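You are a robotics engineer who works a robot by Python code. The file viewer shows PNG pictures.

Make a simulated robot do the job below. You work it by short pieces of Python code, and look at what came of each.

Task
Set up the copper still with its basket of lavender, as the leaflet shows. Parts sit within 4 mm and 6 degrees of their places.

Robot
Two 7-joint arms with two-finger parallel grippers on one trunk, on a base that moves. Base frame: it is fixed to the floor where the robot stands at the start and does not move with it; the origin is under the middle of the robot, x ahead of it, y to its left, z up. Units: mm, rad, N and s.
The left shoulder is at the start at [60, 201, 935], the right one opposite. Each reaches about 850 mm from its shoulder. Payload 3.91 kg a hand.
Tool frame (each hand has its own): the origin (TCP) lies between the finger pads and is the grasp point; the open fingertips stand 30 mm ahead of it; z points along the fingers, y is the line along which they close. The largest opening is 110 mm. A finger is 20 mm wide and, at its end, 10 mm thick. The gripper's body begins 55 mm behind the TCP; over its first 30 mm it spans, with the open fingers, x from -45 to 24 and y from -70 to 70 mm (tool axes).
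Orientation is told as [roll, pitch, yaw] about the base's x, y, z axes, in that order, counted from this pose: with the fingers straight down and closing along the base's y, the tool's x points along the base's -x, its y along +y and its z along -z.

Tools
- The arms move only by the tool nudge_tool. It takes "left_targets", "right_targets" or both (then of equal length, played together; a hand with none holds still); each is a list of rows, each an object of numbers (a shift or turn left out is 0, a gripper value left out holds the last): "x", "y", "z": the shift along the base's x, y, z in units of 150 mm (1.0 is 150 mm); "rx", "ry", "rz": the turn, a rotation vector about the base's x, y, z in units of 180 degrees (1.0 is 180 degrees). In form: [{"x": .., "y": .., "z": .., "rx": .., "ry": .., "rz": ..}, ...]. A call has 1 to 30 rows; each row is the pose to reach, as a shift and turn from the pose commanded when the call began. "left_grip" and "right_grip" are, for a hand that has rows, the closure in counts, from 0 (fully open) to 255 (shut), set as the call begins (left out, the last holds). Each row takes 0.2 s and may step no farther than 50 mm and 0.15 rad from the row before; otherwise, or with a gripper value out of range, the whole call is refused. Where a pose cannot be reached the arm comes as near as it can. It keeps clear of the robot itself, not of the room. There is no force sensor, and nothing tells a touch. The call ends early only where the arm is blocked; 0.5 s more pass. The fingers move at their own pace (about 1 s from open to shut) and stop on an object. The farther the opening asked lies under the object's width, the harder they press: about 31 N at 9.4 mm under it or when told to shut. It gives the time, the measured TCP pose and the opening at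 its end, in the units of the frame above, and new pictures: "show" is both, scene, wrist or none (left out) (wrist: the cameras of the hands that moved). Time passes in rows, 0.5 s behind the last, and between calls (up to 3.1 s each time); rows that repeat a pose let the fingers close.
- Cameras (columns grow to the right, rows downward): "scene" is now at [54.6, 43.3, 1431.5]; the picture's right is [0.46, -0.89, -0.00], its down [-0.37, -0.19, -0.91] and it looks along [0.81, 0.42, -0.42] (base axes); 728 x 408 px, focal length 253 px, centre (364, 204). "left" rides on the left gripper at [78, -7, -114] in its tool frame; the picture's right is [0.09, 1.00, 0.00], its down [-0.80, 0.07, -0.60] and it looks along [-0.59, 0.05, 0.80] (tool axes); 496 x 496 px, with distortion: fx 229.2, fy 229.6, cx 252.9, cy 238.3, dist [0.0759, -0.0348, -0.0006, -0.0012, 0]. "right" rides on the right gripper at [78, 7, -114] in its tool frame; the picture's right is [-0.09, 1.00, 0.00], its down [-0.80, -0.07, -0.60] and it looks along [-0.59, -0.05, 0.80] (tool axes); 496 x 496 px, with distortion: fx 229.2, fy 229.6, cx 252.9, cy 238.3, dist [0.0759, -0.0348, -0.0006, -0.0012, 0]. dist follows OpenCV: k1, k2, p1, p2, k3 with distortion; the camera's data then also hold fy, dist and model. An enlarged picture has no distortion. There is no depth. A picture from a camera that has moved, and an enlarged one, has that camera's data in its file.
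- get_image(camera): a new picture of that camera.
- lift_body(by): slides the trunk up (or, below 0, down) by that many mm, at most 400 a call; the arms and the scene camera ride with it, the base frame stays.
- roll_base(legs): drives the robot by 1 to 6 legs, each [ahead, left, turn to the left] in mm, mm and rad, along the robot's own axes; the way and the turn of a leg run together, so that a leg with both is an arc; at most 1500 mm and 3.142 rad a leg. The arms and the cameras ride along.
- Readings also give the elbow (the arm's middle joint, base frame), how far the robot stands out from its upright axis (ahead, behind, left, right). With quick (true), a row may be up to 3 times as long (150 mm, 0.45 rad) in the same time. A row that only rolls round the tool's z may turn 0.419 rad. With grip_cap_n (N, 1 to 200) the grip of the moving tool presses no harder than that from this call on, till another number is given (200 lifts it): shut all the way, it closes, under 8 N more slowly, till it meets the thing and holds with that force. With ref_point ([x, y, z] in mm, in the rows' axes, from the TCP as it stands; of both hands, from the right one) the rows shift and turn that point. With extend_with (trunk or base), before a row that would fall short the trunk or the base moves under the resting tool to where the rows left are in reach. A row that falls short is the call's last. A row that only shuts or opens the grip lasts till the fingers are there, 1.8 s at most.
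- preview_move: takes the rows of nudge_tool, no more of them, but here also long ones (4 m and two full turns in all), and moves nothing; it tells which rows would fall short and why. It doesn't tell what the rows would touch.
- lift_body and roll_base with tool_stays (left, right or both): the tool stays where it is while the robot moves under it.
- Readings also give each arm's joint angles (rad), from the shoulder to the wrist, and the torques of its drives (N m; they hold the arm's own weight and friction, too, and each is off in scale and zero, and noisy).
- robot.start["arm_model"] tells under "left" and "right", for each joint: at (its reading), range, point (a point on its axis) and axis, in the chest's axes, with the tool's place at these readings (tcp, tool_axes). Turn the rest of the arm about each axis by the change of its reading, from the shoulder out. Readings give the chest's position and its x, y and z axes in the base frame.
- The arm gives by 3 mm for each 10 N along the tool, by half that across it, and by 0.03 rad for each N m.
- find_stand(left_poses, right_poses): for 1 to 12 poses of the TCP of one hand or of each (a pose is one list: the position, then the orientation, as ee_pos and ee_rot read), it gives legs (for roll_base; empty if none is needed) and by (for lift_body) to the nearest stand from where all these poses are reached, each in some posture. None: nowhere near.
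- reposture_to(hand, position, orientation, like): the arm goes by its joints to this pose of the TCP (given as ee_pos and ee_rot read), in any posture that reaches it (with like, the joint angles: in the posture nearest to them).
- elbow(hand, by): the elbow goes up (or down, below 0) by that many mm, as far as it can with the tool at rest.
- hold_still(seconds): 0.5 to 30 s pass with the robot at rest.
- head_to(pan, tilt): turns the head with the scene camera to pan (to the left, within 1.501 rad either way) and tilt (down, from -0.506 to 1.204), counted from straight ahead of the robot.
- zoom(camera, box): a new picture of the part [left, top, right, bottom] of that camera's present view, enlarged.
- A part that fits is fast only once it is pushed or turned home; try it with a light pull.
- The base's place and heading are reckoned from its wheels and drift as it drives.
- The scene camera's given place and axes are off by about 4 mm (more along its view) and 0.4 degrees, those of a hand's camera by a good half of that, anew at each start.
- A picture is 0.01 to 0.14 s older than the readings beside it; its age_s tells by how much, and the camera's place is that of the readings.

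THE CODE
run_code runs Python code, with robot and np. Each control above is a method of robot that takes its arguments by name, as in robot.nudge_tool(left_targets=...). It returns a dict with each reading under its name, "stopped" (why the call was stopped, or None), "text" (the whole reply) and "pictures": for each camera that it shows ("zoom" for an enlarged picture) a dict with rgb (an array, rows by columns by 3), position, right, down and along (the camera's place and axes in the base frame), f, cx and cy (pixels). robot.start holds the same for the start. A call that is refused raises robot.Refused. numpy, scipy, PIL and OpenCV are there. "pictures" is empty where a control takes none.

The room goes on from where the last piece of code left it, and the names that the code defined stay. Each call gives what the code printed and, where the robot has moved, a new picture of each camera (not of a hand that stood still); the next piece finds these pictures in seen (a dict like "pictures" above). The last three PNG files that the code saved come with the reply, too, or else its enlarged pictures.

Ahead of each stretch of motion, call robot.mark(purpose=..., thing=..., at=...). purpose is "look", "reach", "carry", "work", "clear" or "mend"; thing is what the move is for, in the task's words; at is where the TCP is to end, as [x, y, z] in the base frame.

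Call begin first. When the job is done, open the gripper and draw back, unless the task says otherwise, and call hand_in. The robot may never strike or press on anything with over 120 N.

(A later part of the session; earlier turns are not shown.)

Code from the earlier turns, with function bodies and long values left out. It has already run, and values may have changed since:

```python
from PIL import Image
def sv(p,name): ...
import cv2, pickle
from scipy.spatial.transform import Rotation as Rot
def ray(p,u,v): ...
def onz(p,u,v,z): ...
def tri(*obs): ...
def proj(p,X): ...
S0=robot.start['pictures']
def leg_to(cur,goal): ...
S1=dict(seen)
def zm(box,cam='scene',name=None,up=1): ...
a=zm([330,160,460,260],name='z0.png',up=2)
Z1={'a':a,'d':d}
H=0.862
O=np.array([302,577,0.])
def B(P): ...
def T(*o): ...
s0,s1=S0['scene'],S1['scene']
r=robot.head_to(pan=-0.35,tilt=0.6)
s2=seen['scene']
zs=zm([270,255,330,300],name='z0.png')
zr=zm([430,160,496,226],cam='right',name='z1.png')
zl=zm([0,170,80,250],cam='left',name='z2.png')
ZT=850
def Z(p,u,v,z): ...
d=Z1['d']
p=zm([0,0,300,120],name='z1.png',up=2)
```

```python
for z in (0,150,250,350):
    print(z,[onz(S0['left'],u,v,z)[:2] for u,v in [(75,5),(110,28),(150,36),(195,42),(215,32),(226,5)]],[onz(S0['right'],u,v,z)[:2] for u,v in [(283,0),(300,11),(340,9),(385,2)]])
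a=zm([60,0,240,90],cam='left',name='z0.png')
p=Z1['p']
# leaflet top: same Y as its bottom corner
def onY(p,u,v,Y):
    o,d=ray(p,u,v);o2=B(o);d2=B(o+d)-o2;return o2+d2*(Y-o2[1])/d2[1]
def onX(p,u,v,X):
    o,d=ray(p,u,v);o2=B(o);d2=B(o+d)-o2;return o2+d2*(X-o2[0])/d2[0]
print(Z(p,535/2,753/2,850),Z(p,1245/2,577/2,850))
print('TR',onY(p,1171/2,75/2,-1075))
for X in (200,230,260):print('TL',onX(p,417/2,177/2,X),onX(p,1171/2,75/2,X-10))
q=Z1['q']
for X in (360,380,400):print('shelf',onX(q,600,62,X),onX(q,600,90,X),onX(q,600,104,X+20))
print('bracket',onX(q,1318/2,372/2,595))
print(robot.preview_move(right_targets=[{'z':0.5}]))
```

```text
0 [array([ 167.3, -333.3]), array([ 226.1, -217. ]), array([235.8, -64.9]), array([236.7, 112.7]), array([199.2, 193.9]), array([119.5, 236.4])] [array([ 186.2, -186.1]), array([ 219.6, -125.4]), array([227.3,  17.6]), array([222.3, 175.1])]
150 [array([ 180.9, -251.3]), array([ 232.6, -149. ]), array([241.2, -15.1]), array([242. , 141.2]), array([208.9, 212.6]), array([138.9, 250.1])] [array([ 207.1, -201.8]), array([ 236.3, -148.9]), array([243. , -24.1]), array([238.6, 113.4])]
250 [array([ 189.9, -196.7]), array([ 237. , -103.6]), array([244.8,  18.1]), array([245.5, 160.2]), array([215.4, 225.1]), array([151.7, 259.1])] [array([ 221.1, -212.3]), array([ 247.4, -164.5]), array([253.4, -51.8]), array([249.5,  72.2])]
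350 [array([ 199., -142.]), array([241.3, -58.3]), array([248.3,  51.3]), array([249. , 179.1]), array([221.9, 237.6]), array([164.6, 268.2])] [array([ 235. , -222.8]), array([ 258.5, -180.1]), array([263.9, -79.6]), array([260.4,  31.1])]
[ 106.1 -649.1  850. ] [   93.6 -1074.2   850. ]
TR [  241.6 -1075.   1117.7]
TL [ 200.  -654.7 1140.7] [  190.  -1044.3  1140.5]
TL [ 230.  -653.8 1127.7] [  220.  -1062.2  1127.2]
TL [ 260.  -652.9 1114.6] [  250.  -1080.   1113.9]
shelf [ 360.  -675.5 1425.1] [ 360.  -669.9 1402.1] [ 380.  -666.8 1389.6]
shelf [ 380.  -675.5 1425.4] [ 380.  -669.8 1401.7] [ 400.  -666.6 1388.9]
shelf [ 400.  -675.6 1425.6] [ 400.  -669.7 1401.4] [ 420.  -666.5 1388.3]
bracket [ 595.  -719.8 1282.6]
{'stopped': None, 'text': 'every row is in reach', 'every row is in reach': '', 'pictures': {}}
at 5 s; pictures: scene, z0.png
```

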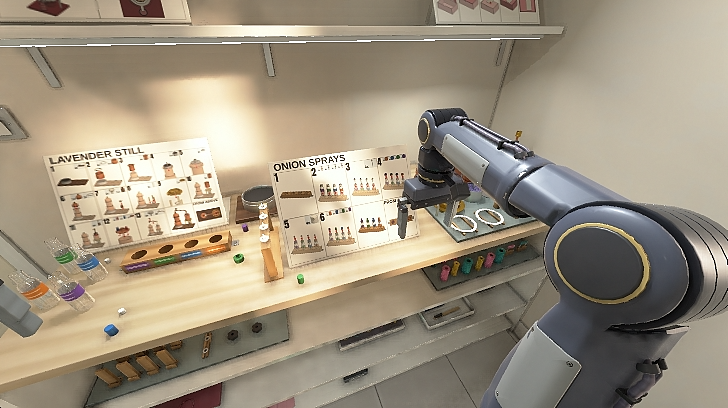

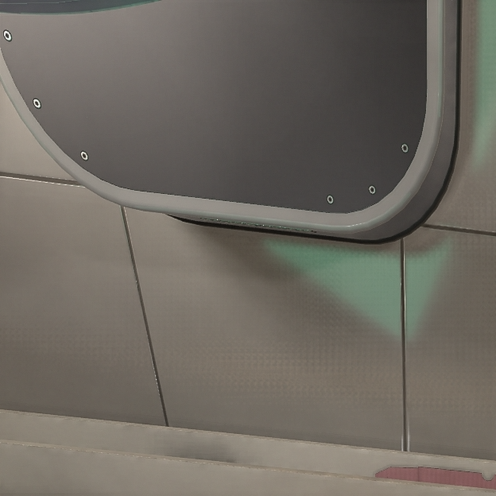

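```python
zt=dict(S0['scene']);zt.update(f=937.1,cx=-344.4,cy=237.4)
px=dict(pot=(120,240),column=(180,226),dome=(240,218),can=(283,208),coil=(326,199),leg1=(355,217),leg2=(375,217),leg3=(404,228),lid=(340,240),sieve=(298,252),basket=(258,256),plate=(198,280),g1=(266,330),g2=(332,312),pipeA=(338,278),pipeB=(428,256),funnel=(403,298),blue=(434,290),red=(460,284),thermo=(488,275),bottle=(500,263),trayFL=(270,356),trayFR=(565,277),h1=(178,300),h2=(452,237),h3=(385,205))
for k,v in px.items(): print(k,Z(zt,*v,858))
print('tableFR',Z(zt,605,290,850))
AM=robot.start['arm_model']
def rotm(a,q):
    a=np.array(a,float);a/=np.linalg.norm(a);K=np.array([[0,-a[2],a[1]],[a[2],0,-a[0]],[-a[1],a[0],0]]);return np.eye(3)+np.sin(q)*K+(1-np.cos(q))*K@K
def fk(hand,q):
    m=AM[hand];R=np.eye(3);t=np.zeros(3);pts=[];axs=[];Rs=[]
    for i in range(7):
        p=np.array(m['point'][i]);pts.append(R@p+t);axs.append(R@np.array(m['axis'][i]))
        Ri=rotm(m['axis'][i],q[i]-m['at'][i]);t=R@(p-Ri@p)+t;R=R@Ri;Rs.append(R)
    return R@np.array(m['tcp'])+t,R@np.array(m['tool_axes']).T,np.array(pts),np.array(axs)
print(fk('right',r['right_joint angles']))
print(r['text'])
```

```text
pot [  335.5 -1252.4   858. ]
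column [  340.  -1376.3   858. ]
dome [  328.  -1487.6   858. ]
can [  331.2 -1586.2   858. ]
coil [  331.5 -1685.7   858. ]
leg1 [  264.6 -1655.6   858. ]
leg2 [  253.1 -1684.2   858. ]
leg3 [  208.9 -1682.1   858. ]
lid [  215.5 -1550.4   858. ]
sieve [  210.1 -1454.8   858. ]
basket [  222.  -1390.1   858. ]
plate [  199.4 -1248.1   858. ]
g1 [   72.  -1210.6   858. ]
g2 [   72.7 -1328.3   858. ]
pipeA [  133.6 -1427.5   858. ]
pipeB [  132.6 -1612.1   858. ]
funnel [   63.8 -1449.3   858. ]
blue [   63.2 -1509.9   858. ]
red [   61.4 -1560.2   858. ]
thermo [   64.1 -1624.1   858. ]
bottle [   80.9 -1680.8   858. ]
trayFL [   28.5 -1160.3   858. ]
trayFR [   21.7 -1713.5   858. ]
h1 [  167.9 -1176.1   858. ]
h2 [  161.2 -1713.5   858. ]
h3 [  279.3 -1748.1   858. ]
tableFR [  -12.6 -1739.2   850. ]
(array([ 425.4, -317.1,  127.6]), array([[-1.,  0.,  0.],
       [ 0.,  1., -0.],
       [-0., -0., -1.]]), array([[  59. , -146.3, -150.9],
       [  58.8, -201.5,    0.3],
       [  75.6, -226.9,   97. ],
       [ 114.9, -286.1,  322.7],
       [ 214.2, -296. ,  325.8],
       [ 425.2, -317. ,  332.6],
       [ 425.2, -317. ,  262.6]]), array([[ 0. ,  0.3, -0.9],
       [-0.5,  0.8,  0.3],
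       [ 0.2, -0.3,  1. ],
       [ 0.1,  1. ,  0.2],
       [ 1. , -0.1,  0. ],
       [ 0.1,  1. , -0. ],
       [ 0. , -0. , -1. ]]))
time: 4.9
left_ee_pos: [441.9, 294.6, 1134.8]
left_ee_rot: [-0.001, 0.001, 0.851]
left_grip_width: 110.1
left_joint angles: [0.003, 0.003, -0.021, 1.257, -0.365, 1.854, -0.133]
left_joint torques: [-2.03, -4.89, 1.98, -5.2, -0.02, -0.15, 0.0]
left_elbow: [274.1, 41.7, 1253.7]
right_ee_pos: [993.4, -98.4, 1062.2]
right_ee_rot: [0.0, 0.002, 0.85]
right_grip_width: 109.8
right_joint angles: [-0.504, 0.192, -0.602, 1.349, -0.241, 1.602, -0.099]
right_joint torques: [-3.75, -5.27, 1.47, -4.42, 0.04, 0.0, 0.03]
right_elbow: [762.0, -315.3, 1256.9]
trunk travel left (down, up): [-379.0, 211.0]
robot x, y, heading: [470.8, -209.7, 0.849]
stands out: [473.0, 287.0, 427.0, 387.0]
chest position: [473.3, -209.9, 935.5]
chest axes: [[0.6597, 0.7516, -0.0013], [-0.7516, 0.6597, -0.0001], [0.0007, 0.001, 1.0]]
head pan, tilt: [-0.353, 0.6]
at 5 s; pictures: none, as the robot has not moved
```

```python
a=zm([0,280,200,408],name='z0.png'); b=zm([420,200,580,330],name='z1.png'); c=zm([150,60,400,310],cam='left',name='z2.png',up=2)
```

```text
at 5 s; pictures: z0.png, z1.png, z2.png
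```

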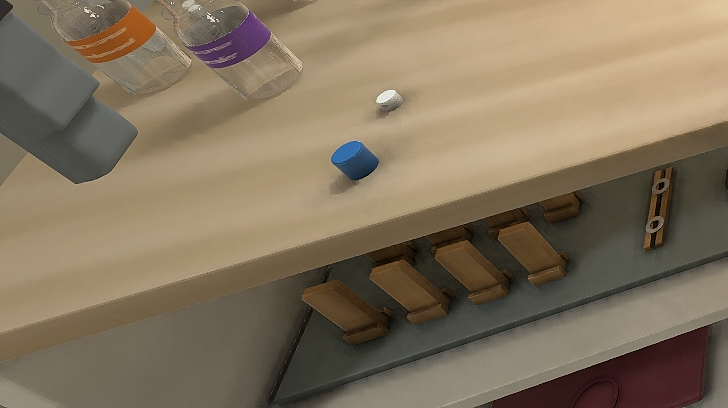

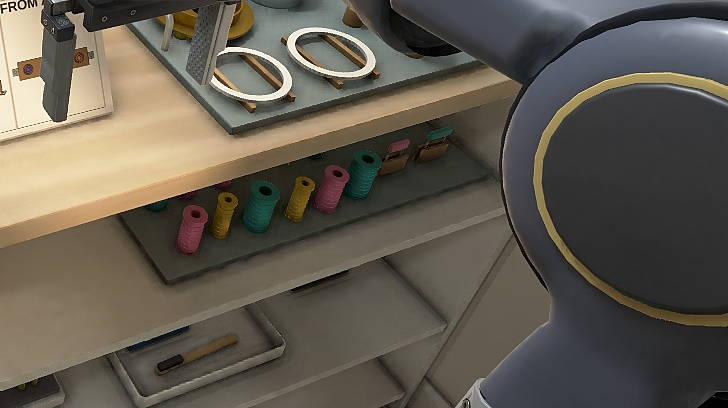

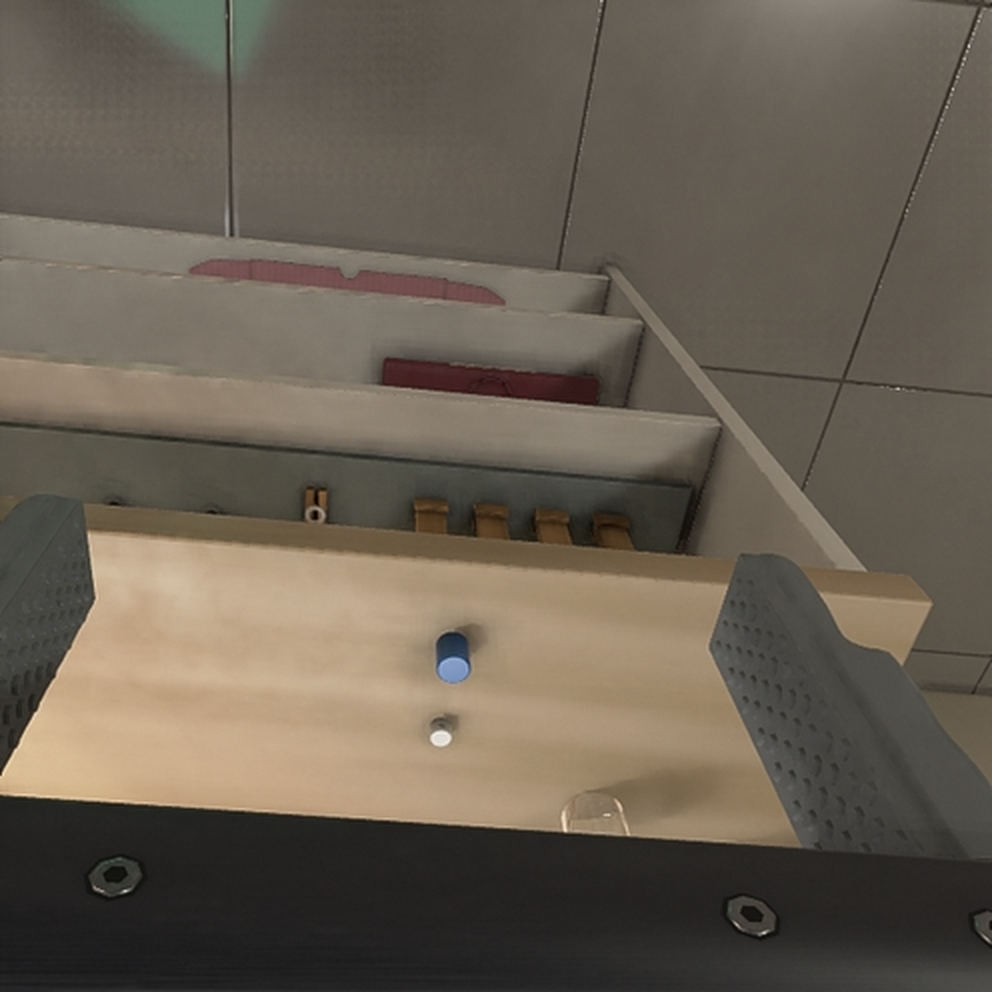

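```python
print([Z(a,u,v,850) for u,v in [(0,333),(364,231),(728,121)]],[Z(b,u,v,850) for u,v in [(0,227),(250,149),(500,82)]])
print(Z(c,930/2,602/2,850),Z(c,100/2,530/2,850),'side floor',Z(c,607/2,267/2,0))
print('tray FL',Z(b,232,128,858),'rings',Z(b,251,73,872),Z(b,332,53,872))
print([Z(S1['right'],u,v,850) for u,v in [(10,192),(250,168),(480,159)]])
```

```text
[array([  9.6, -87.7, 850. ]), array([   3.2, -270.5,  850. ]), array([   2.5, -493.3,  850. ])] [array([  -3.6, -897.9,  850. ]), array([   -2.2, -1175. ,   850. ]), array([  -14.7, -1506.1,   850. ])]
[ 10.2 -20.5 850. ] [   2.7 -426.   850. ] side floor [ 29.  -31.8   0. ]
tray FL [   23.2 -1170.7   858. ] rings [   76.5 -1233.7   872. ] [   73.5 -1342.8   872. ]
[array([  -21.5, -1330. ,   850. ]), array([ -26.4, -972.6,  850. ]), array([  -4.6, -658.9,  850. ])]
at 5 s; pictures: none, as the robot has not moved
```

```python
O=O+10*np.array([np.cos(H),np.sin(H),0])-20*np.array([-np.sin(H),np.cos(H),0]); H=0.847
def W(P):
    P=np.array(P,float);return O+np.array([np.cos(H)*P[0]-np.sin(H)*P[1],np.sin(H)*P[0]+np.cos(H)*P[1],P[2]])
print(B([470.8,-209.7,0]))
g=W([-322,-810,0]); leg=leg_to([470.8,-209.7,0.849],[g[0],g[1],H+np.pi/4]);print(leg)
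robot.mark(purpose='reach',thing='copper pot (stand between tray and board)',at=[float(x) for x in W([203,-732,1262])])
r=robot.lift_body(by=200)
r=robot.roll_base(legs=[leg]);print(r['text']);ST=r
print(B([*r['robot x, y, heading'][:2],0]),r['robot x, y, heading'][2]-H)
```

```text
[-488.  -627.6    0. ]
[85.49177613982631, -238.15025638816934, 0.7833981633974483]
time: 10.4
left_ee_pos: [350.8, 131.3, 1332.9]
left_ee_rot: [0.001, 0.003, 1.624]
left_grip_width: 110.1
left_joint angles: [0.019, 0.003, -0.005, 1.26, -0.365, 1.852, -0.131]
left_joint torques: [-2.05, -4.55, 1.78, -5.46, -0.01, -0.08, 0.02]
left_elbow: [407.9, -165.1, 1454.4]
right_ee_pos: [1020.0, 235.1, 1260.9]
right_ee_rot: [0.0, 0.0, 1.625]
right_grip_width: 109.8
right_joint angles: [-0.503, 0.192, -0.6, 1.349, -0.241, 1.6, -0.099]
right_joint torques: [-3.2, -4.75, 1.58, -4.68, 0.1, -0.1, 0.02]
right_elbow: [1006.6, -77.6, 1456.7]
trunk travel left (down, up): [-580.0, 10.0]
robot x, y, heading: [727.3, -207.0, 1.623]
stands out: [473.0, 287.0, 427.0, 386.0]
chest position: [725.7, -207.7, 1134.4]
chest axes: [[-0.0532, 0.9986, -0.0012], [-0.9986, -0.0532, -0.0005], [-0.0005, 0.0012, 1.0]]
head pan, tilt: [-0.353, 0.6]
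[-316.1 -818.     0. ] 0.776
at 10 s; pictures: scene, right, left
```

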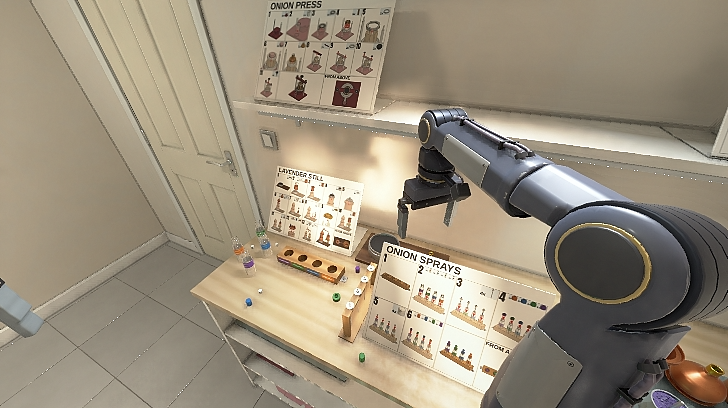

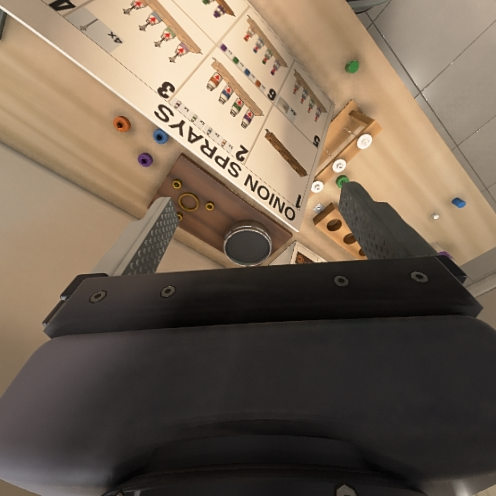

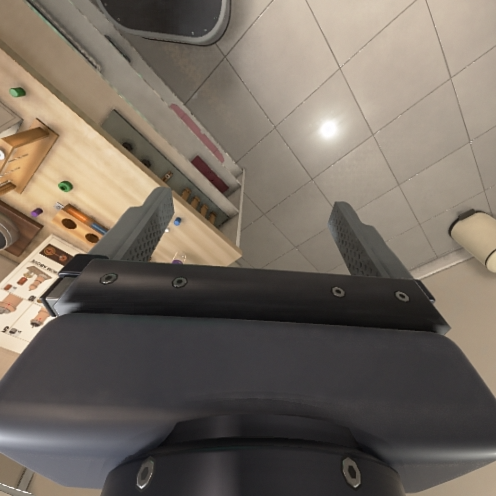

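```python
V={}
V['r1']=zm([150,145,290,285],cam='right',name='z0.png',up=2)
V['s1']=zm([340,215,460,283],name='z1.png',up=2)
V['s2']=zm([220,70,420,183],name='z2.png',up=2)
V['sfull']=seen['scene'];V['rfull']=seen['right'];V['lfull']=seen['left']
```

```text
at 10 s; pictures: z0.png, z1.png, z2.png
```

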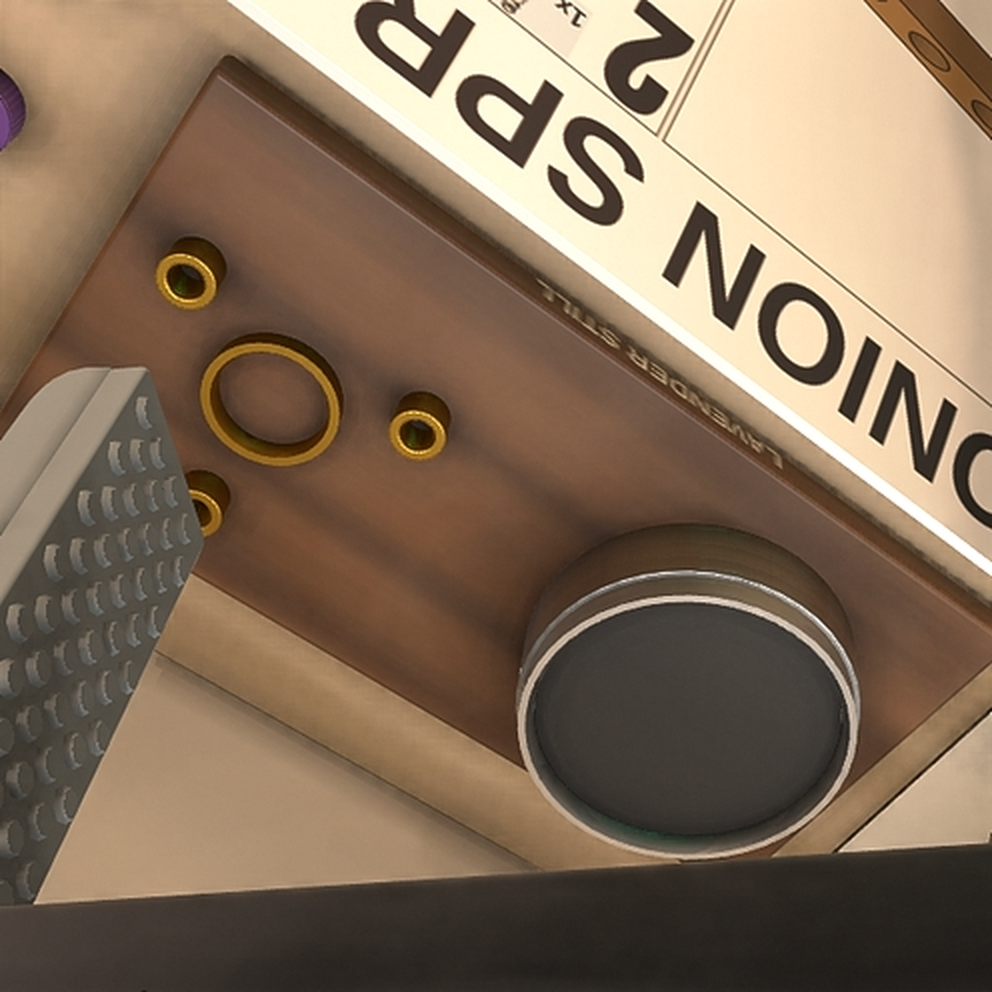

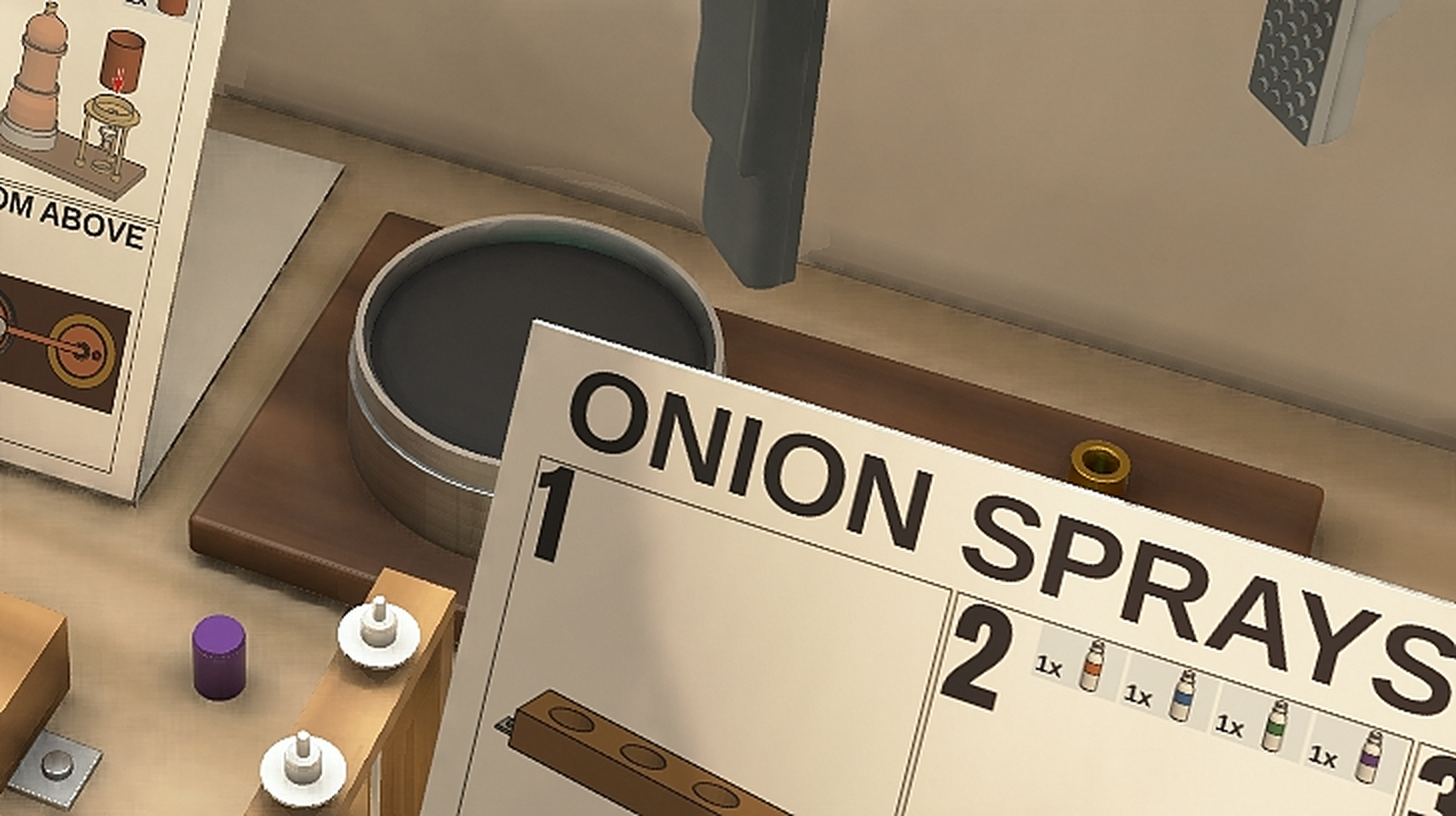

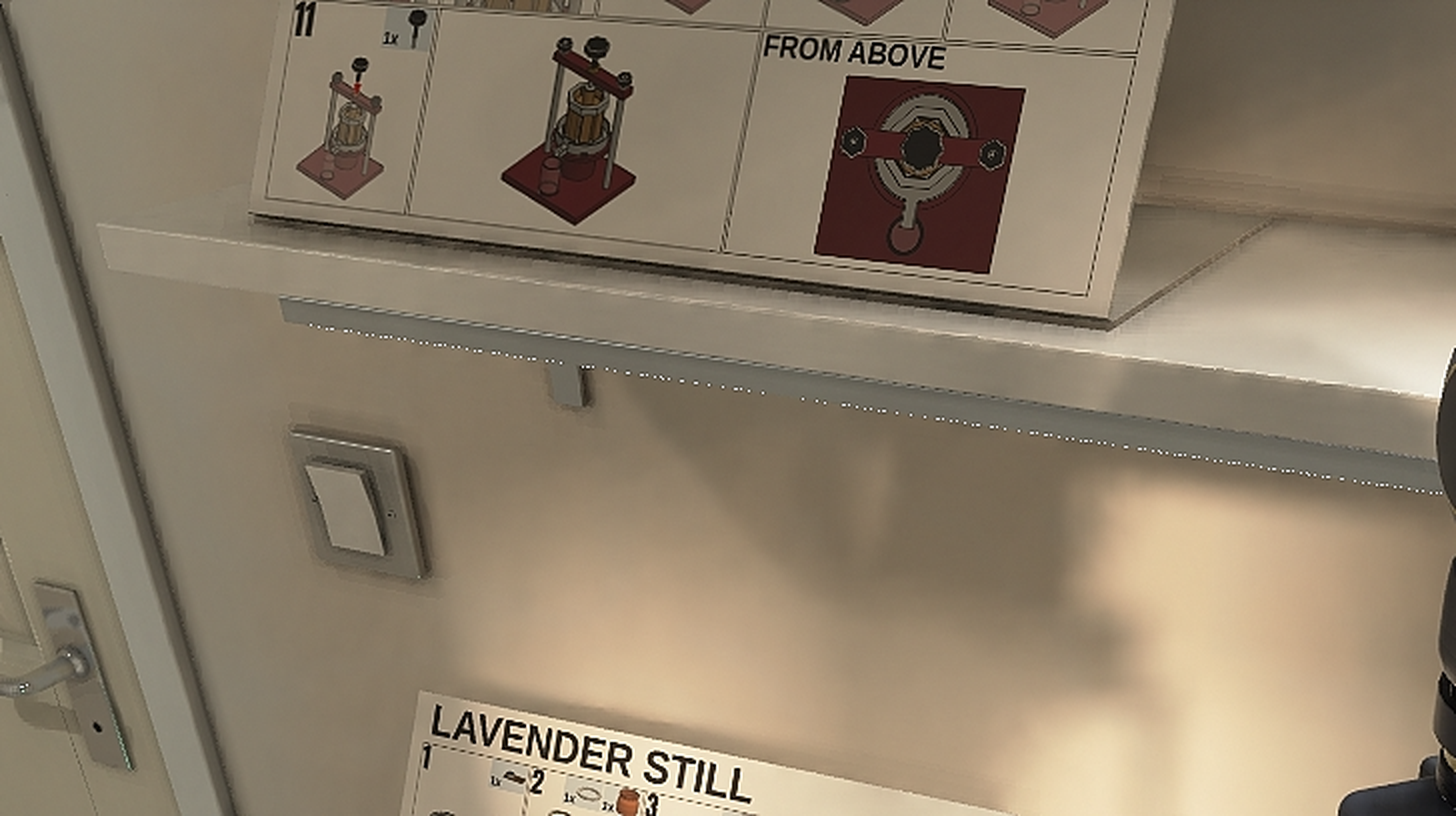

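```python
from scipy.optimize import least_squares
from scipy.ndimage import map_coordinates, gaussian_filter
def RB(): return np.array([[np.cos(H),np.sin(H),0],[-np.sin(H),np.cos(H),0],[0,0,1]])
def pB(p,X): # project bench points
    X=np.atleast_2d(np.array(X,float));return proj(p,X@RB()+O)
def circ(c,r,a=None,n=72):
    if a is None:a=np.linspace(0,2*np.pi,n,endpoint=False)
    return np.stack([c[0]+r*np.cos(a),c[1]+r*np.sin(a),c[2]+0*a],1)
def rayB(p,u,v):
    o,d=ray(p,u,v);return B(o),RB()@d
def cres(p,pts,c,r):
    out=[]
    for u,v in pts:
        o,d=rayB(p,u,v);t=(c[2]-o[2])/d[2];X=o+d*t;e=X[:2]-c[:2];n=np.linalg.norm(e);e=e/n
        tg=np.array([-e[1],e[0],0]);nn=np.cross(tg,d);nn/=np.linalg.norm(nn)
        out.append((n-r)*abs(nn[:2]@e))
    return np.array(out)
def fitc(obs,c0,r0,fixz=False,fixr=False,s=1):
    def f(x):
        c=np.array([x[0],x[1],c0[2] if fixz else x[2]]);r=r0 if fixr else x[3]
        return np.concatenate([cres(p,np.array(pts)/s,c,r) for p,pts in obs]+[[1e-4*(x[2]-c0[2]),1e-4*(x[3]-r0)]])
    R=least_squares(f,[*c0,r0],loss='soft_l1',f_scale=0.3);x=R.x
    return np.array([x[0],x[1],c0[2] if fixz else x[2]]),(r0 if fixr else x[3]),float(np.sqrt(np.mean(R.fun**2)))
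def over(p,items,name,up=2,pts=None):
    im=cv2.resize(p['rgb'],None,fx=up,fy=up,interpolation=cv2.INTER_CUBIC)
    for X in items:
        for u,v in pB(p,X):
            if abs(u)<5000 and abs(v)<5000: cv2.circle(im,(int(round((u+.5)*up-.5)),int(round((v+.5)*up-.5))),1,(0,255,0),-1)
    if pts is not None:
        for u,v in pts: cv2.circle(im,(int(round((u+.5)*up-.5)),int(round((v+.5)*up-.5))),1,(255,0,0),-1)
    Image.fromarray(im).save(name)
r1,s1,s2=V['r1'],V['s1'],V['s2']
print('heater outer top',fitc([(r1,[(517,725),(560,640),(683,595),(800,630),(859,725),(810,817),(690,860),(570,818)]),(s1,[(355,335),(400,250),(530,214),(650,250),(724,350),(400,425),(480,460)])],[460,-570,915],62,s=2))
print('rear socket',T((r1,200/2,511/2),(s1,1101/2,461/2)))
print('leaflet TL',T((V['rfull'],298,232),(s1,534/2,320/2)))
for k,(u,v) in dict(sFR=(186,278),sL=(418,432),ring=(271,403),sB=(200,511)).items(): print(k,Z(r1,u/2,v/2,880))
print('board',Z(r1,224/2,65/2,866),Z(s1,1322/2,488/2,866),Z(s1,190/2,519/2,866),Z(s1,387/2,212/2,866),Z(s1,191/2,549/2,850),'wall',Z(s1,1000/2,315/2,850))
print('shelf',Z(s2,97/2,224/2,1425),Z(s2,1430/2,397/2,1425),Z(s2,1300/2,222/2,1425),onX(s2,1430/2,462/2,380),onX(s2,1430/2,493/2,395))
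print('leaflet top',Z(V['rfull'],50,53,1116),Z(V['rfull'],298,232,1116))
```

```text
heater outer top (array([ 436.8, -573.6,  931.5]), np.float64(59.435954053860264), 0.698314576538322)
rear socket (array([ 475.5, -749.7,  914.6]), [1.4, 1.4])
leaflet TL (array([ 245.6, -635.3, 1124.8]), [0.4, 0.4])
sFR [ 425.2 -791.   880. ]
sL [ 424.8 -702.9  880. ]
ring [ 447.1 -747.2  880. ]
sB [ 500.3 -744.9  880. ]
board [ 363.8 -815.5  866. ] [ 544.2 -818.   866. ] [ 374.  -477.1  866. ] [ 543.8 -476.4  866. ] [ 375.4 -476.4  850. ] wall [ 601.1 -696.9  850. ]
shelf [ 360.2  -49.2 1425. ] [ 361.2 -664.2 1425. ] [ 591.2 -544.3 1425. ] [ 380.  -662.8 1396.4] [ 395.  -661.  1379.8]
leaflet top [ 255.2 -932.5 1116. ] [ 248.8 -630.2 1116. ]
at 10 s; pictures: none, as the robot has not moved
```

```python
robot.mark(purpose='look',thing='tray of still parts',at=[1020,235,1261])
r=robot.head_to(pan=-1.3,tilt=0.8);ST=r
```

```text
at 12 s; pictures: scene
```

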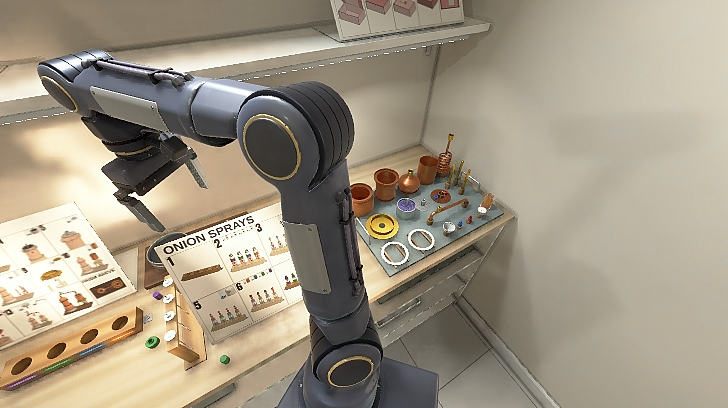

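```python
V['t1']=zm([335,160,445,228],name='z0.png',up=2)
V['t2']=zm([350,205,460,273],name='z1.png',up=2)
V['t3']=zm([405,125,505,240],name='z2.png',up=2)
V['t4']=zm([405,128,505,190]);V['t5']=zm([405,175,505,240]);V['tfull']=seen['scene']
```

```text
at 12 s; pictures: z0.png, z1.png, z2.png
```

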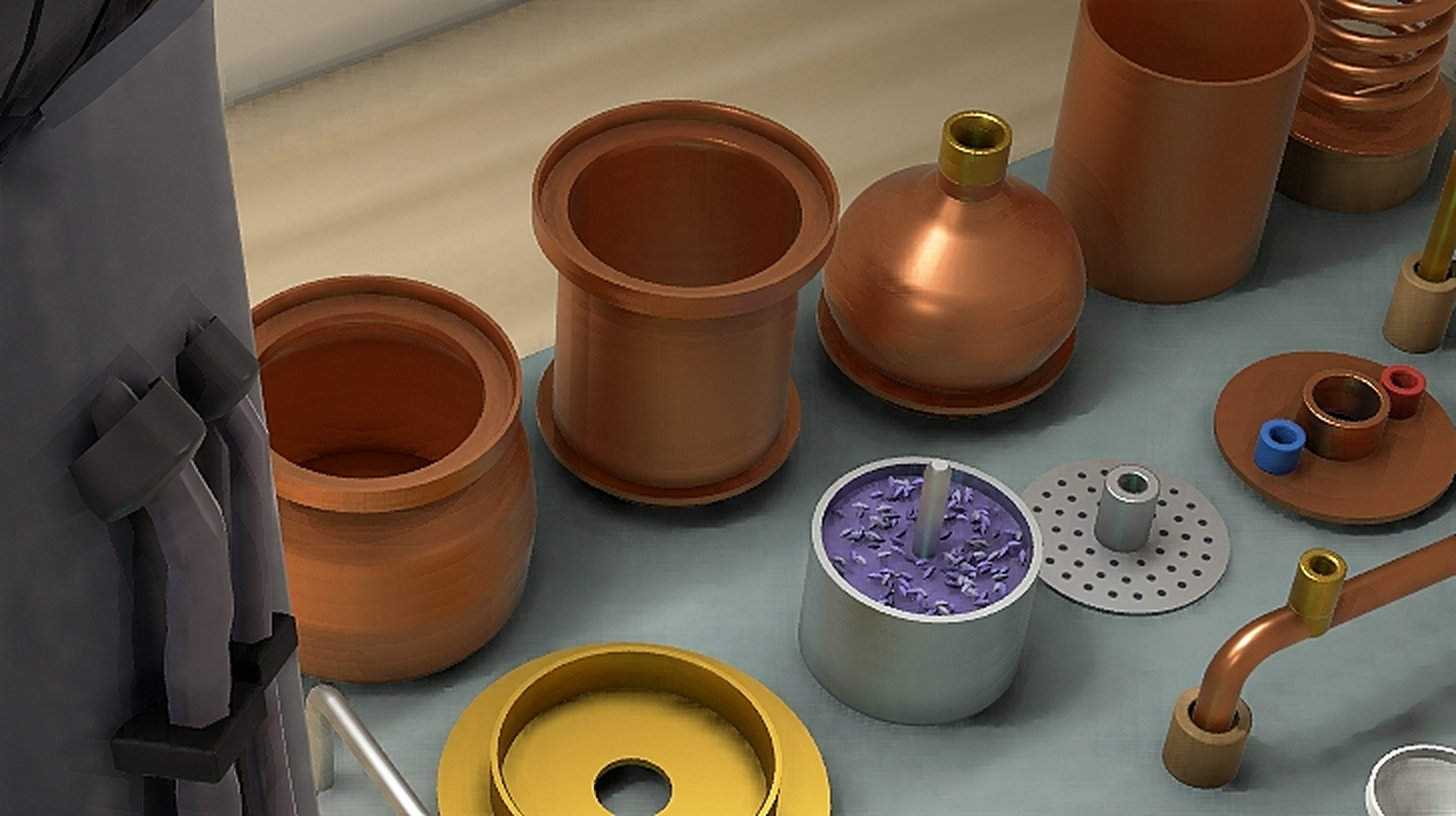

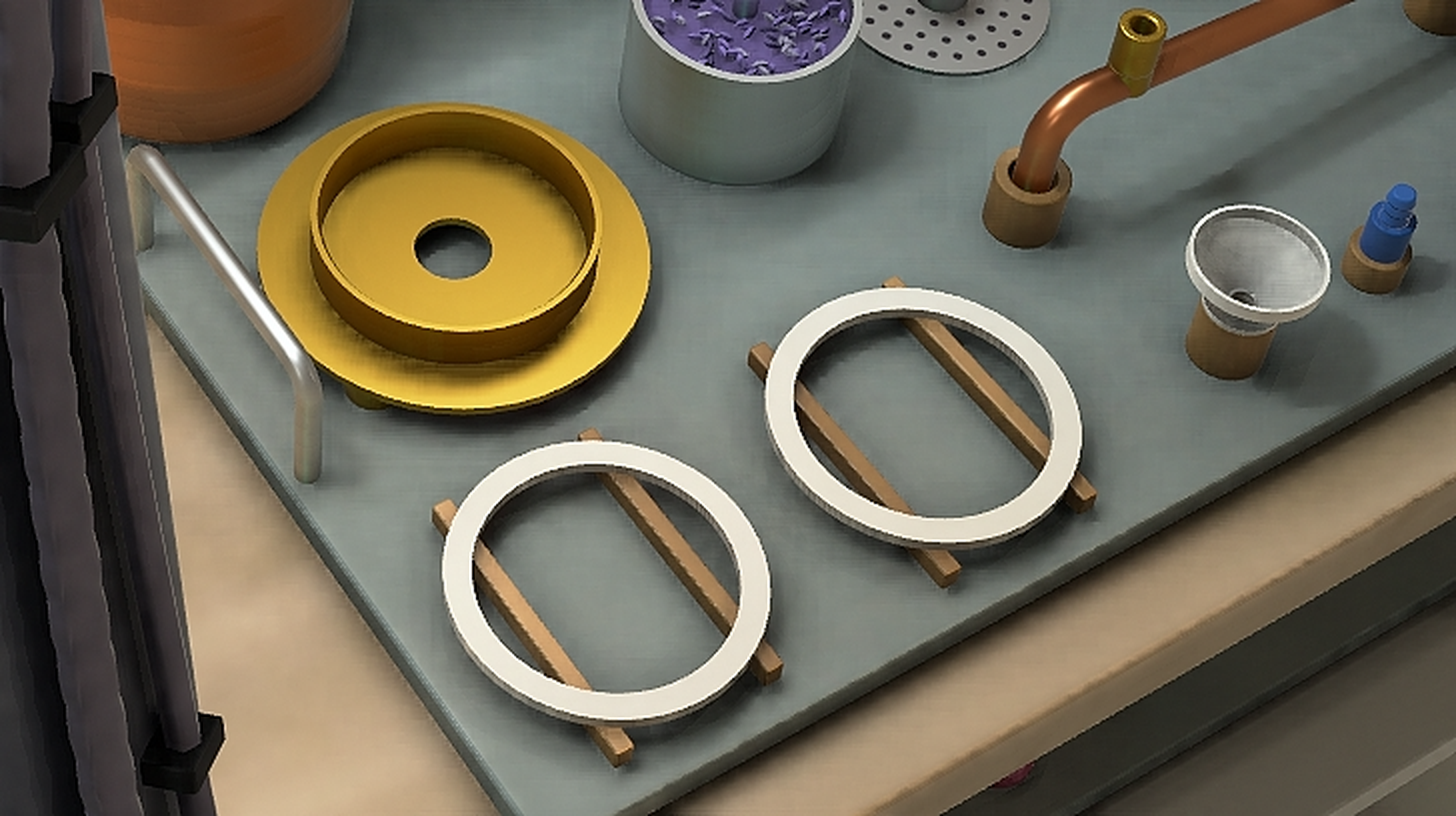

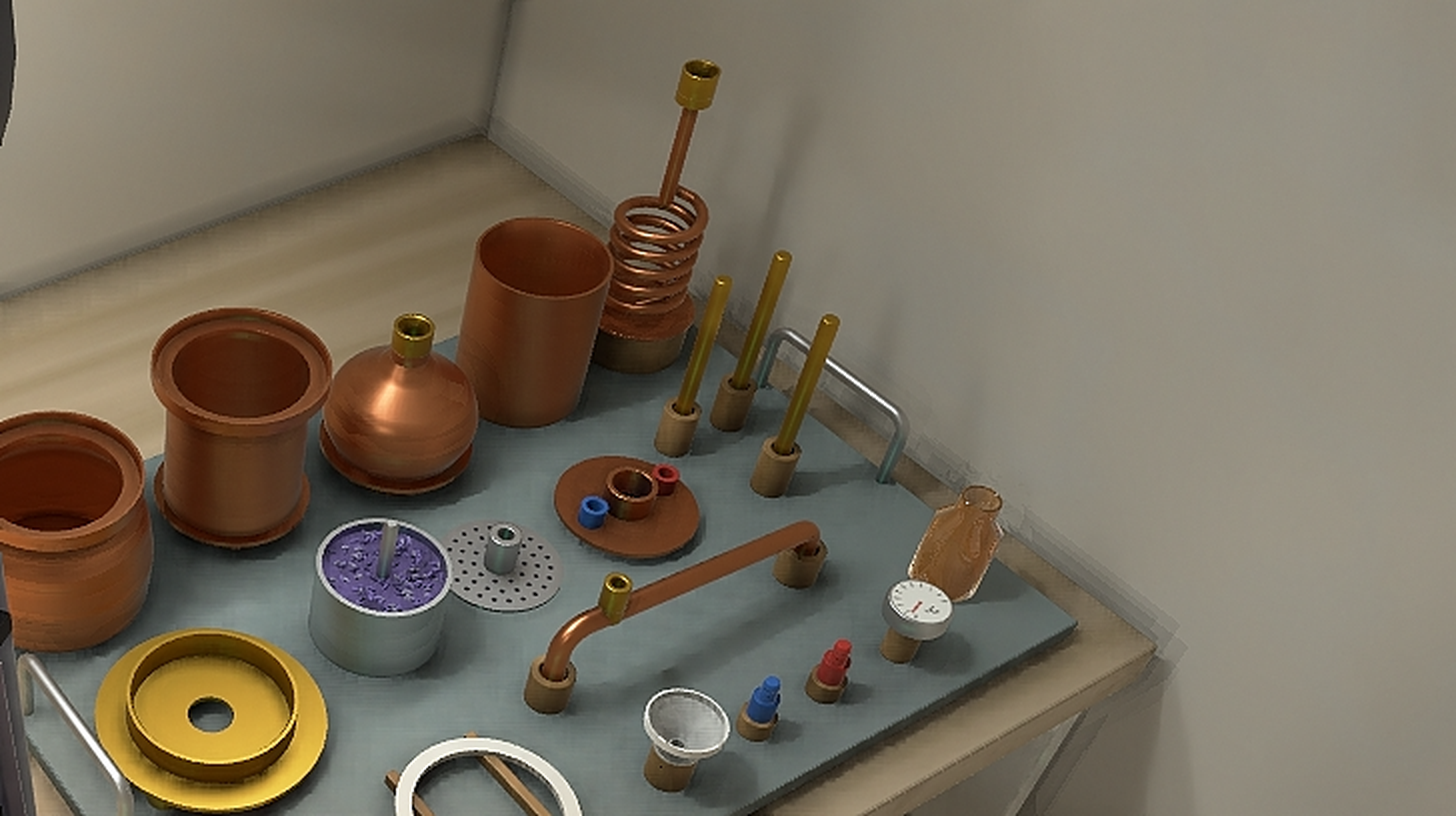

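```python
t1,t2,t3=V['t1'],V['t2'],V['t3']
def fitzr(p,pts,xy,z0,r0,s=2):
    R=least_squares(lambda x:cres(p,np.array(pts)/s,np.array([xy[0],xy[1],x[0]]),x[1]),[z0,r0]);return R.x,np.abs(R.fun).max()
def hgt(p,u,v,xy):
    o,d=rayB(p,u,v);t=(np.array(xy[:2])-o[:2])@d[:2]/(d[:2]@d[:2]);return o+d*t
ZT=856
c,rr,e=fitc([(t1,[(538,408),(560,460),(665,502),(770,465),(801,420),(553,362)])],[330,-1350,ZT+6],45,fixz=True,s=2);print('col foot',c,rr,e)
print(' col top',fitzr(t1,[(532,200),(580,130),(685,100),(790,130),(839,205),(790,280),(685,303),(580,272)],c,960,48), 'bore',fitzr(t1,[(568,205),(690,134),(802,215),(685,287)],c,960,38))
c,rr,e=fitc([(t1,[(290,668),(370,682),(450,668),(500,635)])],[330,-1230,ZT],45,fixz=True,s=2);print('pot foot',c,rr,e)
for z in (935,945,955): print(' pot top',fitc([(t1,[(260,310),(370,275),(470,302),(523,385),(480,465),(380,491),(290,472)])],[330,-1230,z],48,fixz=True,s=2))
c,rr,e=fitc([(t1,[(818,312),(850,380),(950,415),(1040,388),(1077,335)])],[330,-1470,ZT+6],45,fixz=True,s=2);print('dome foot',c,rr,e,hgt(t1,977/2,131/2,c))
c,rr,e=fitc([(t1,[(799,630),(830,692),(915,722),(990,700),(1020,660)])],[220,-1370,ZT],35,fixz=True,s=2);print('basket',c,rr,e,hgt(t1,938/2,465/2,c),fitzr(t1,[(811,530),(925,457),(1042,545),(930,622)],c,905,35))
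c,rr,e=fitc([(t1,[(1030,490),(1115,459),(1230,540),(1130,612),(1045,580)])],[220,-1440,ZT+2],35,fixz=True,s=2);print('sieve',c,rr,e,hgt(t1,1132/2,484/2,c))
print('g1',fitc([(t2,[(442,570),(600,439),(772,590),(612,721),(490,680),(725,485)])],[70,-1210,868],45,fixz=True,s=2),fitc([(t2,[(473,572),(602,464),(742,588),(610,693)])],[70,-1210,868],37,fixz=True,s=2))
print('g2',fitc([(t2,[(764,405),(915,287),(1083,425),(935,543)])],[70,-1330,868],45,fixz=True,s=2))
print('plate',fitc([(t2,[(257,250),(445,101),(651,260),(460,410)])],[190,-1230,870],55,fixz=True,s=2))
c,rr,e=fitc([(t1,[(1088,290),(1160,302),(1230,288),(1257,255)])],[330,-1570,ZT],37,fixz=True,s=2);print('can',c,rr,e,hgt(t3,543/2,256/2,c))
for k,b,t in [('coil',(637,345),(701,70)),('leg1',(675,443),(723,280)),('leg2',(728,419),(782,256)),('leg3',(771,482),(829,320)),('lid',(627,512),(632,484)),('pA',(547,697),(617,582)),('pB',(797,573),(805,528)),('funnel',(668,775),(686,722)),('blue',(755,727),(771,683)),('red',(824,690),(842,646)),('thermo',(897,651),(918,603)),('bottle',(942,577),(981,497))]:
    c=Z(t3,b[0]/2,b[1]/2,ZT);print(k,c,hgt(t3,t[0]/2,t[1]/2,c))
print('wall',Z(t3,487/2,133/2,850),Z(t3,1155/2,650/2,850),'handle',Z(t2,307/2,475/2,856),hgt(t2,300/2,362/2,Z(t2,307/2,475/2,856)),Z(t2,141/2,243/2,856))
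print('edge',Z(t2,700/2,810/2,850),Z(t2,1450/2,392/2,850))
```

```text
col foot [  356.8 -1344.3   862. ] 46.40056875491117 0.811174607478272
 col top (array([957.2,  51. ]), np.float64(1.2142521126486179)) bore (array([953.2,  38.8]), np.float64(0.36209487989370914))
pot foot [  349.9 -1219.9   856. ] 54.97312628392855 0.1474844074499741
 pot top (array([  353.5, -1222.7,   935. ]), np.float64(49.726101159146666), 0.7737637617463089)
 pot top (array([  344.1, -1217.6,   945. ]), np.float64(48.97613610716234), 0.7621656901021971)
 pot top (array([  334.8, -1212.4,   955. ]), np.float64(48.226213561272765), 0.7505663103293861)
dome foot [  342.5 -1455.3   862. ] 46.61539358445196 0.9497412463441048 [  343.1 -1454.7   951.3]
basket [  230.2 -1356.3   856. ] 36.32564328845054 0.3356961406997225 [  230.5 -1356.    936.2] (array([903.9,  36.6]), np.float64(0.20289598285793628))
sieve [  230.9 -1446.5   858. ] 36.0664287308651 0.2465932862907569 [  231.7 -1445.8   881.9]
g1 (array([   92.8, -1209.9,   868. ]), np.float64(46.830297450137145), 0.7201084687156512) (array([   92.6, -1210. ,   868. ]), np.float64(37.950171405231664), 0.04304600452768912)
g2 (array([   93. , -1323.8,   868. ]), np.float64(46.73069846027239), 0.03647290414077923)
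plate (array([  212.8, -1236.1,   870. ]), np.float64(60.9904621210921), 0.18938618166666973)
can [  356.5 -1557.8   856. ] 44.50191094123833 0.33277195412208366 [  354.6 -1559.6   954.8]
coil [  344.1 -1653.6   856. ] [  350.1 -1648.8  1055.8]
leg1 [  260.1 -1608.3   856. ] [  261.9 -1607.    979.7]
leg2 [  260.3 -1652.7   856. ] [  261.2 -1652.1   980.3]
leg3 [  204.8 -1634.    856. ] [  206.3 -1633.1   978.7]
lid [  228.6 -1541.    856. ] [  230.1 -1539.8   878.1]
pA [  141.9 -1406.2   856. ] [  128.4 -1416.2   953. ]
pB [  141.7 -1591.2   856. ] [  146.2 -1588.6   889.8]
funnel [   70. -1426.   856.] [   70.9 -1425.5   898.8]
blue [   70.8 -1488.2   856. ] [   71.9 -1487.5   891.2]
red [   70.9 -1539.    856. ] [   71.8 -1538.5   891.2]
thermo [   71.  -1594.9   856. ] [   72.1 -1594.3   894.2]
bottle [   97.9 -1660.9   856. ] [   98.3 -1660.7   919.2]
wall [  597.9 -1735.6   850. ] [    2.5 -1725.5   850. ] handle [  171.4 -1158.6   856. ] [  173.  -1156.1   910.8] [  273.3 -1158.7   856. ]
edge [   27.  -1196.9   850. ] [   26.8 -1478.5   850. ]
at 12 s; pictures: none, as the robot has not moved
```

```python
R0=np.diag([-1.,1,-1])
def Rz(a): return Rot.from_euler('z',a,degrees=True).as_matrix()
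def Ry(a): return Rot.from_euler('y',a,degrees=True).as_matrix()
def Rx(a): return Rot.from_euler('x',a,degrees=True).as_matrix()
def ori(az,th,roll=0): return Rz(az)@Rx(roll)@Ry(-th)@R0
def meas(r=None):
    r=r or ST
    return B(r['right_ee_pos']),RB()@Rot.from_euler('xyz',r['right_ee_rot']).as_matrix()@R0
def angs(R):
    z,x,y=Rot.from_matrix(R@R0).as_euler('ZXY',degrees=True);return np.array([z,-y,x])
def P(x,y,z,az,th,roll=0): return (np.array([x,y,z],float),ori(az,th,roll))
def path(start,wps,v=40,w=0.12,acc=14,blend=40,vend=None):
    # dense poly-line in (pos, az/tilt/roll), corners rounded, eased at both ends
    ks=[np.r_[start[0],angs(start[1])]]+[np.r_[p,angs(R)] for p,R in wps]
    for i in range(1,len(ks)): ks[i][3]=ks[i-1][3]+(ks[i][3]-ks[i-1][3]+180)%360-180
    ks=np.array(ks);sc=v/np.degrees(w)
    def L(d): return max(np.linalg.norm(d[:3]),sc*np.linalg.norm(d[3:]))
    pts=[ks[0]]
    for i in range(1,len(ks)-1):
        a,b=ks[i]-ks[i-1],ks[i+1]-ks[i];la,lb=L(a),L(b)
        if la<1e-6 or lb<1e-6: pts.append(ks[i]);continue
        bl=blend[i-1] if hasattr(blend,'__len__') else blend
        A=ks[i]-a*min(bl/la,.5);C=ks[i]+b*min(bl/lb,.5)
        for t in np.linspace(0,1,12): pts.append((1-t)**2*A+2*t*(1-t)*ks[i]+t*t*C)
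    pts.append(ks[-1]);pts=np.array(pts)
    s=np.r_[0,np.cumsum([L(d) for d in np.diff(pts,axis=0)])];S=s[-1]
    n=1
    while True:
        k=np.arange(n)+.5;st=np.minimum(v,np.minimum(acc*k,(vend or acc)*(n-k)))
        if st.sum()>=S:break
        n+=1
    u=np.cumsum(st)/st.sum()*S
    out=np.stack([np.interp(u,s,pts[:,j]) for j in range(6)],1)
    return [(o[:3],ori(*o[3:])) for o in out]
def rows_of(start,poses):
    rows=[]
    for p,R in poses:
        d=RB().T@(p-start[0])/150;rv=RB().T@Rot.from_matrix(R@start[1].T).as_rotvec()/np.pi
        rows.append(dict(x=float(d[0]),y=float(d[1]),z=float(d[2]),rx=float(rv[0]),ry=float(rv[1]),rz=float(rv[2])))
    return rows
CMD=meas();LOG=[]
def status():
    p,R=meas();print('t',ST['time'],'tcp',p,'az,tilt,roll',np.round(angs(R),2).tolist(),'err',p-CMD[0],'w',ST['right_grip_width'],'elbow',B(ST['right_elbow']),'q',ST['right_joint angles'],'chest z',ST['chest position'][2],'stopped',ST['stopped'])
def cnt(w): return int(np.clip(round(255*(1-w/110)),0,255))
def go(wps,grip=None,ref='meas',cap=None,hold=0,check=False,**kw):
    global ST,CMD
    start=meas() if ref=='meas' else CMD
    poses=path(start,wps,**kw)+[wps[-1]]*hold
    assert len(poses)<=30,len(poses)
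    rows=rows_of(start,poses)
    pv=robot.preview_move(right_targets=rows)
    if check or 'every row is in reach' not in pv['text']:
        print(len(rows),'rows;',pv['text'])
        return False
    a={}
    if grip is not None:a['right_grip']=cnt(grip)
    if cap is not None:a['grip_cap_n']=cap
    ST=robot.nudge_tool(right_targets=rows,**a);CMD=poses[-1];LOG.append((CMD,ST));status()
    if ST['stopped']: raise RuntimeError(ST['text'])
    return True
def grip(w,cap=None,n=1):
    global ST
    a={} if cap is None else {'grip_cap_n':cap}
    ST=robot.nudge_tool(right_targets=[{}]*n,right_grip=cnt(w),**a);status()
def mark(purpose,thing,p): robot.mark(purpose=purpose,thing=thing,at=[round(float(x),1) for x in W(p[0] if isinstance(p,tuple) else p)])
status()
tg=P(255,-1195,1115,-35,30)
mark('reach','copper pot',[342,-1214,950])
go([P(170,-1080,1235,-20,20),tg],blend=90)
```

```text
t 12.0 tcp [ 209.7 -744.3 1260.7] az,tilt,roll [44.46, -0.0, 0.0] err [0. 0. 0.] w 109.8 elbow [ -34.2 -939.3 1457.7] q [-0.503, 0.192, -0.602, 1.349, -0.241, 1.6, -0.099] chest z 1134.4 stopped None
t 16.6 tcp [  252.9 -1195.7  1117.2] az,tilt,roll [-34.95, 30.08, -0.1] err [-2.1 -0.7  2.2] w 109.8 elbow [ -130.5 -1141.5  1394.5] q [-0.407, -0.506, -1.283, 1.798, -1.136, 0.866, 0.829] chest z 1135.2 stopped None
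at 17 s; pictures: scene, right
```

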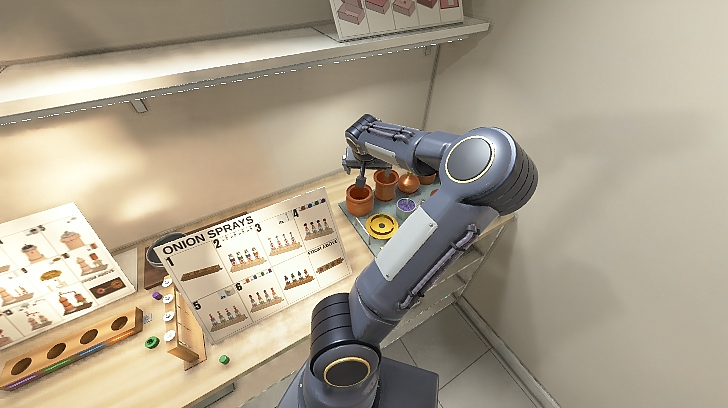

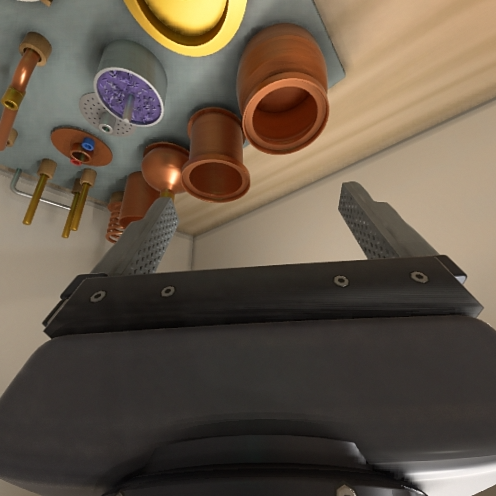

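```python
def flip(p):
    q=dict(p);h,w=p['rgb'].shape[:2];q['rgb']=np.ascontiguousarray(p['rgb'][::-1,::-1]);q['right']=-np.array(p['right']);q['down']=-np.array(p['down']);q['cx']=w-1-p['cx'];q['cy']=h-1-p['cy'];return q
def save(p,name,up=2):
    im=Image.fromarray(p['rgb']);im.resize((int(im.width*up),int(im.height*up)),Image.LANCZOS).save(name)
FULL={}
def look(X,size,cam='right',name=None,up=2):
    # enlarged picture round bench point X, 'size' mm wide
    key=(cam,ST['time'])
    if key not in FULL: FULL[key]=robot.get_image(camera=cam)['pictures'][cam]
    f=FULL[key];u,v=pB(f,X)[0];o=B(f['position']);depth=(np.array(X)-o)@(RB()@f['along'])
    hw=size/2*f['f']/depth;h,w=f['rgb'].shape[:2];hh=hw*h/w if cam=='scene' else hw
    hw=min(hw,w/2);hh=min(hh,h/2)
    u=np.clip(u,hw,w-hw);v=np.clip(v,hh,h-hh)
    p=robot.zoom(camera=cam,box=[float(u-hw),float(v-hh),float(u+hw),float(v+hh)])['pictures']['zoom']
    if cam!='scene':p=flip(p)
    p['tcp']=meas();p['cam']=cam
    if name:save(p,name,up)
    return p
V['h1']=look([345,-1220,905],190,name='z0.png')
V['h1b']=look([280,-1390,900],300,name='z1.png')
V['s3']=look([310,-1250,920],400,cam='scene',name='z2.png')
print({k:v for k,v in V['h1'].items() if k!='rgb'})
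p=V['h1'];t,R=meas();print(R.T@(B(p['position'])-t),np.round(R.T@RB()@p['along'],4).tolist())
```

```text
{'position': array([1263.1,  -52.2, 1178.7]), 'right': array([ 0.2, -1. , -0. ]), 'down': array([-0.4, -0. , -0.9]), 'along': array([ 0.9,  0.2, -0.4]), 'f': 806.1, 'cx': 324.6, 'cy': -188.60000000000002, 'age_s': 0.028, 'tcp': (array([  252.9, -1195.7,  1117.2]), array([[-0.7,  0.6,  0.4],
       [ 0.5,  0.8, -0.3],
       [-0.5, -0. , -0.9]])), 'cam': 'right'}
[  77.8    8.2 -116.2] [-0.5903, -0.0526, 0.8055]
at 17 s; pictures: z0.png, z1.png, z2.png
```

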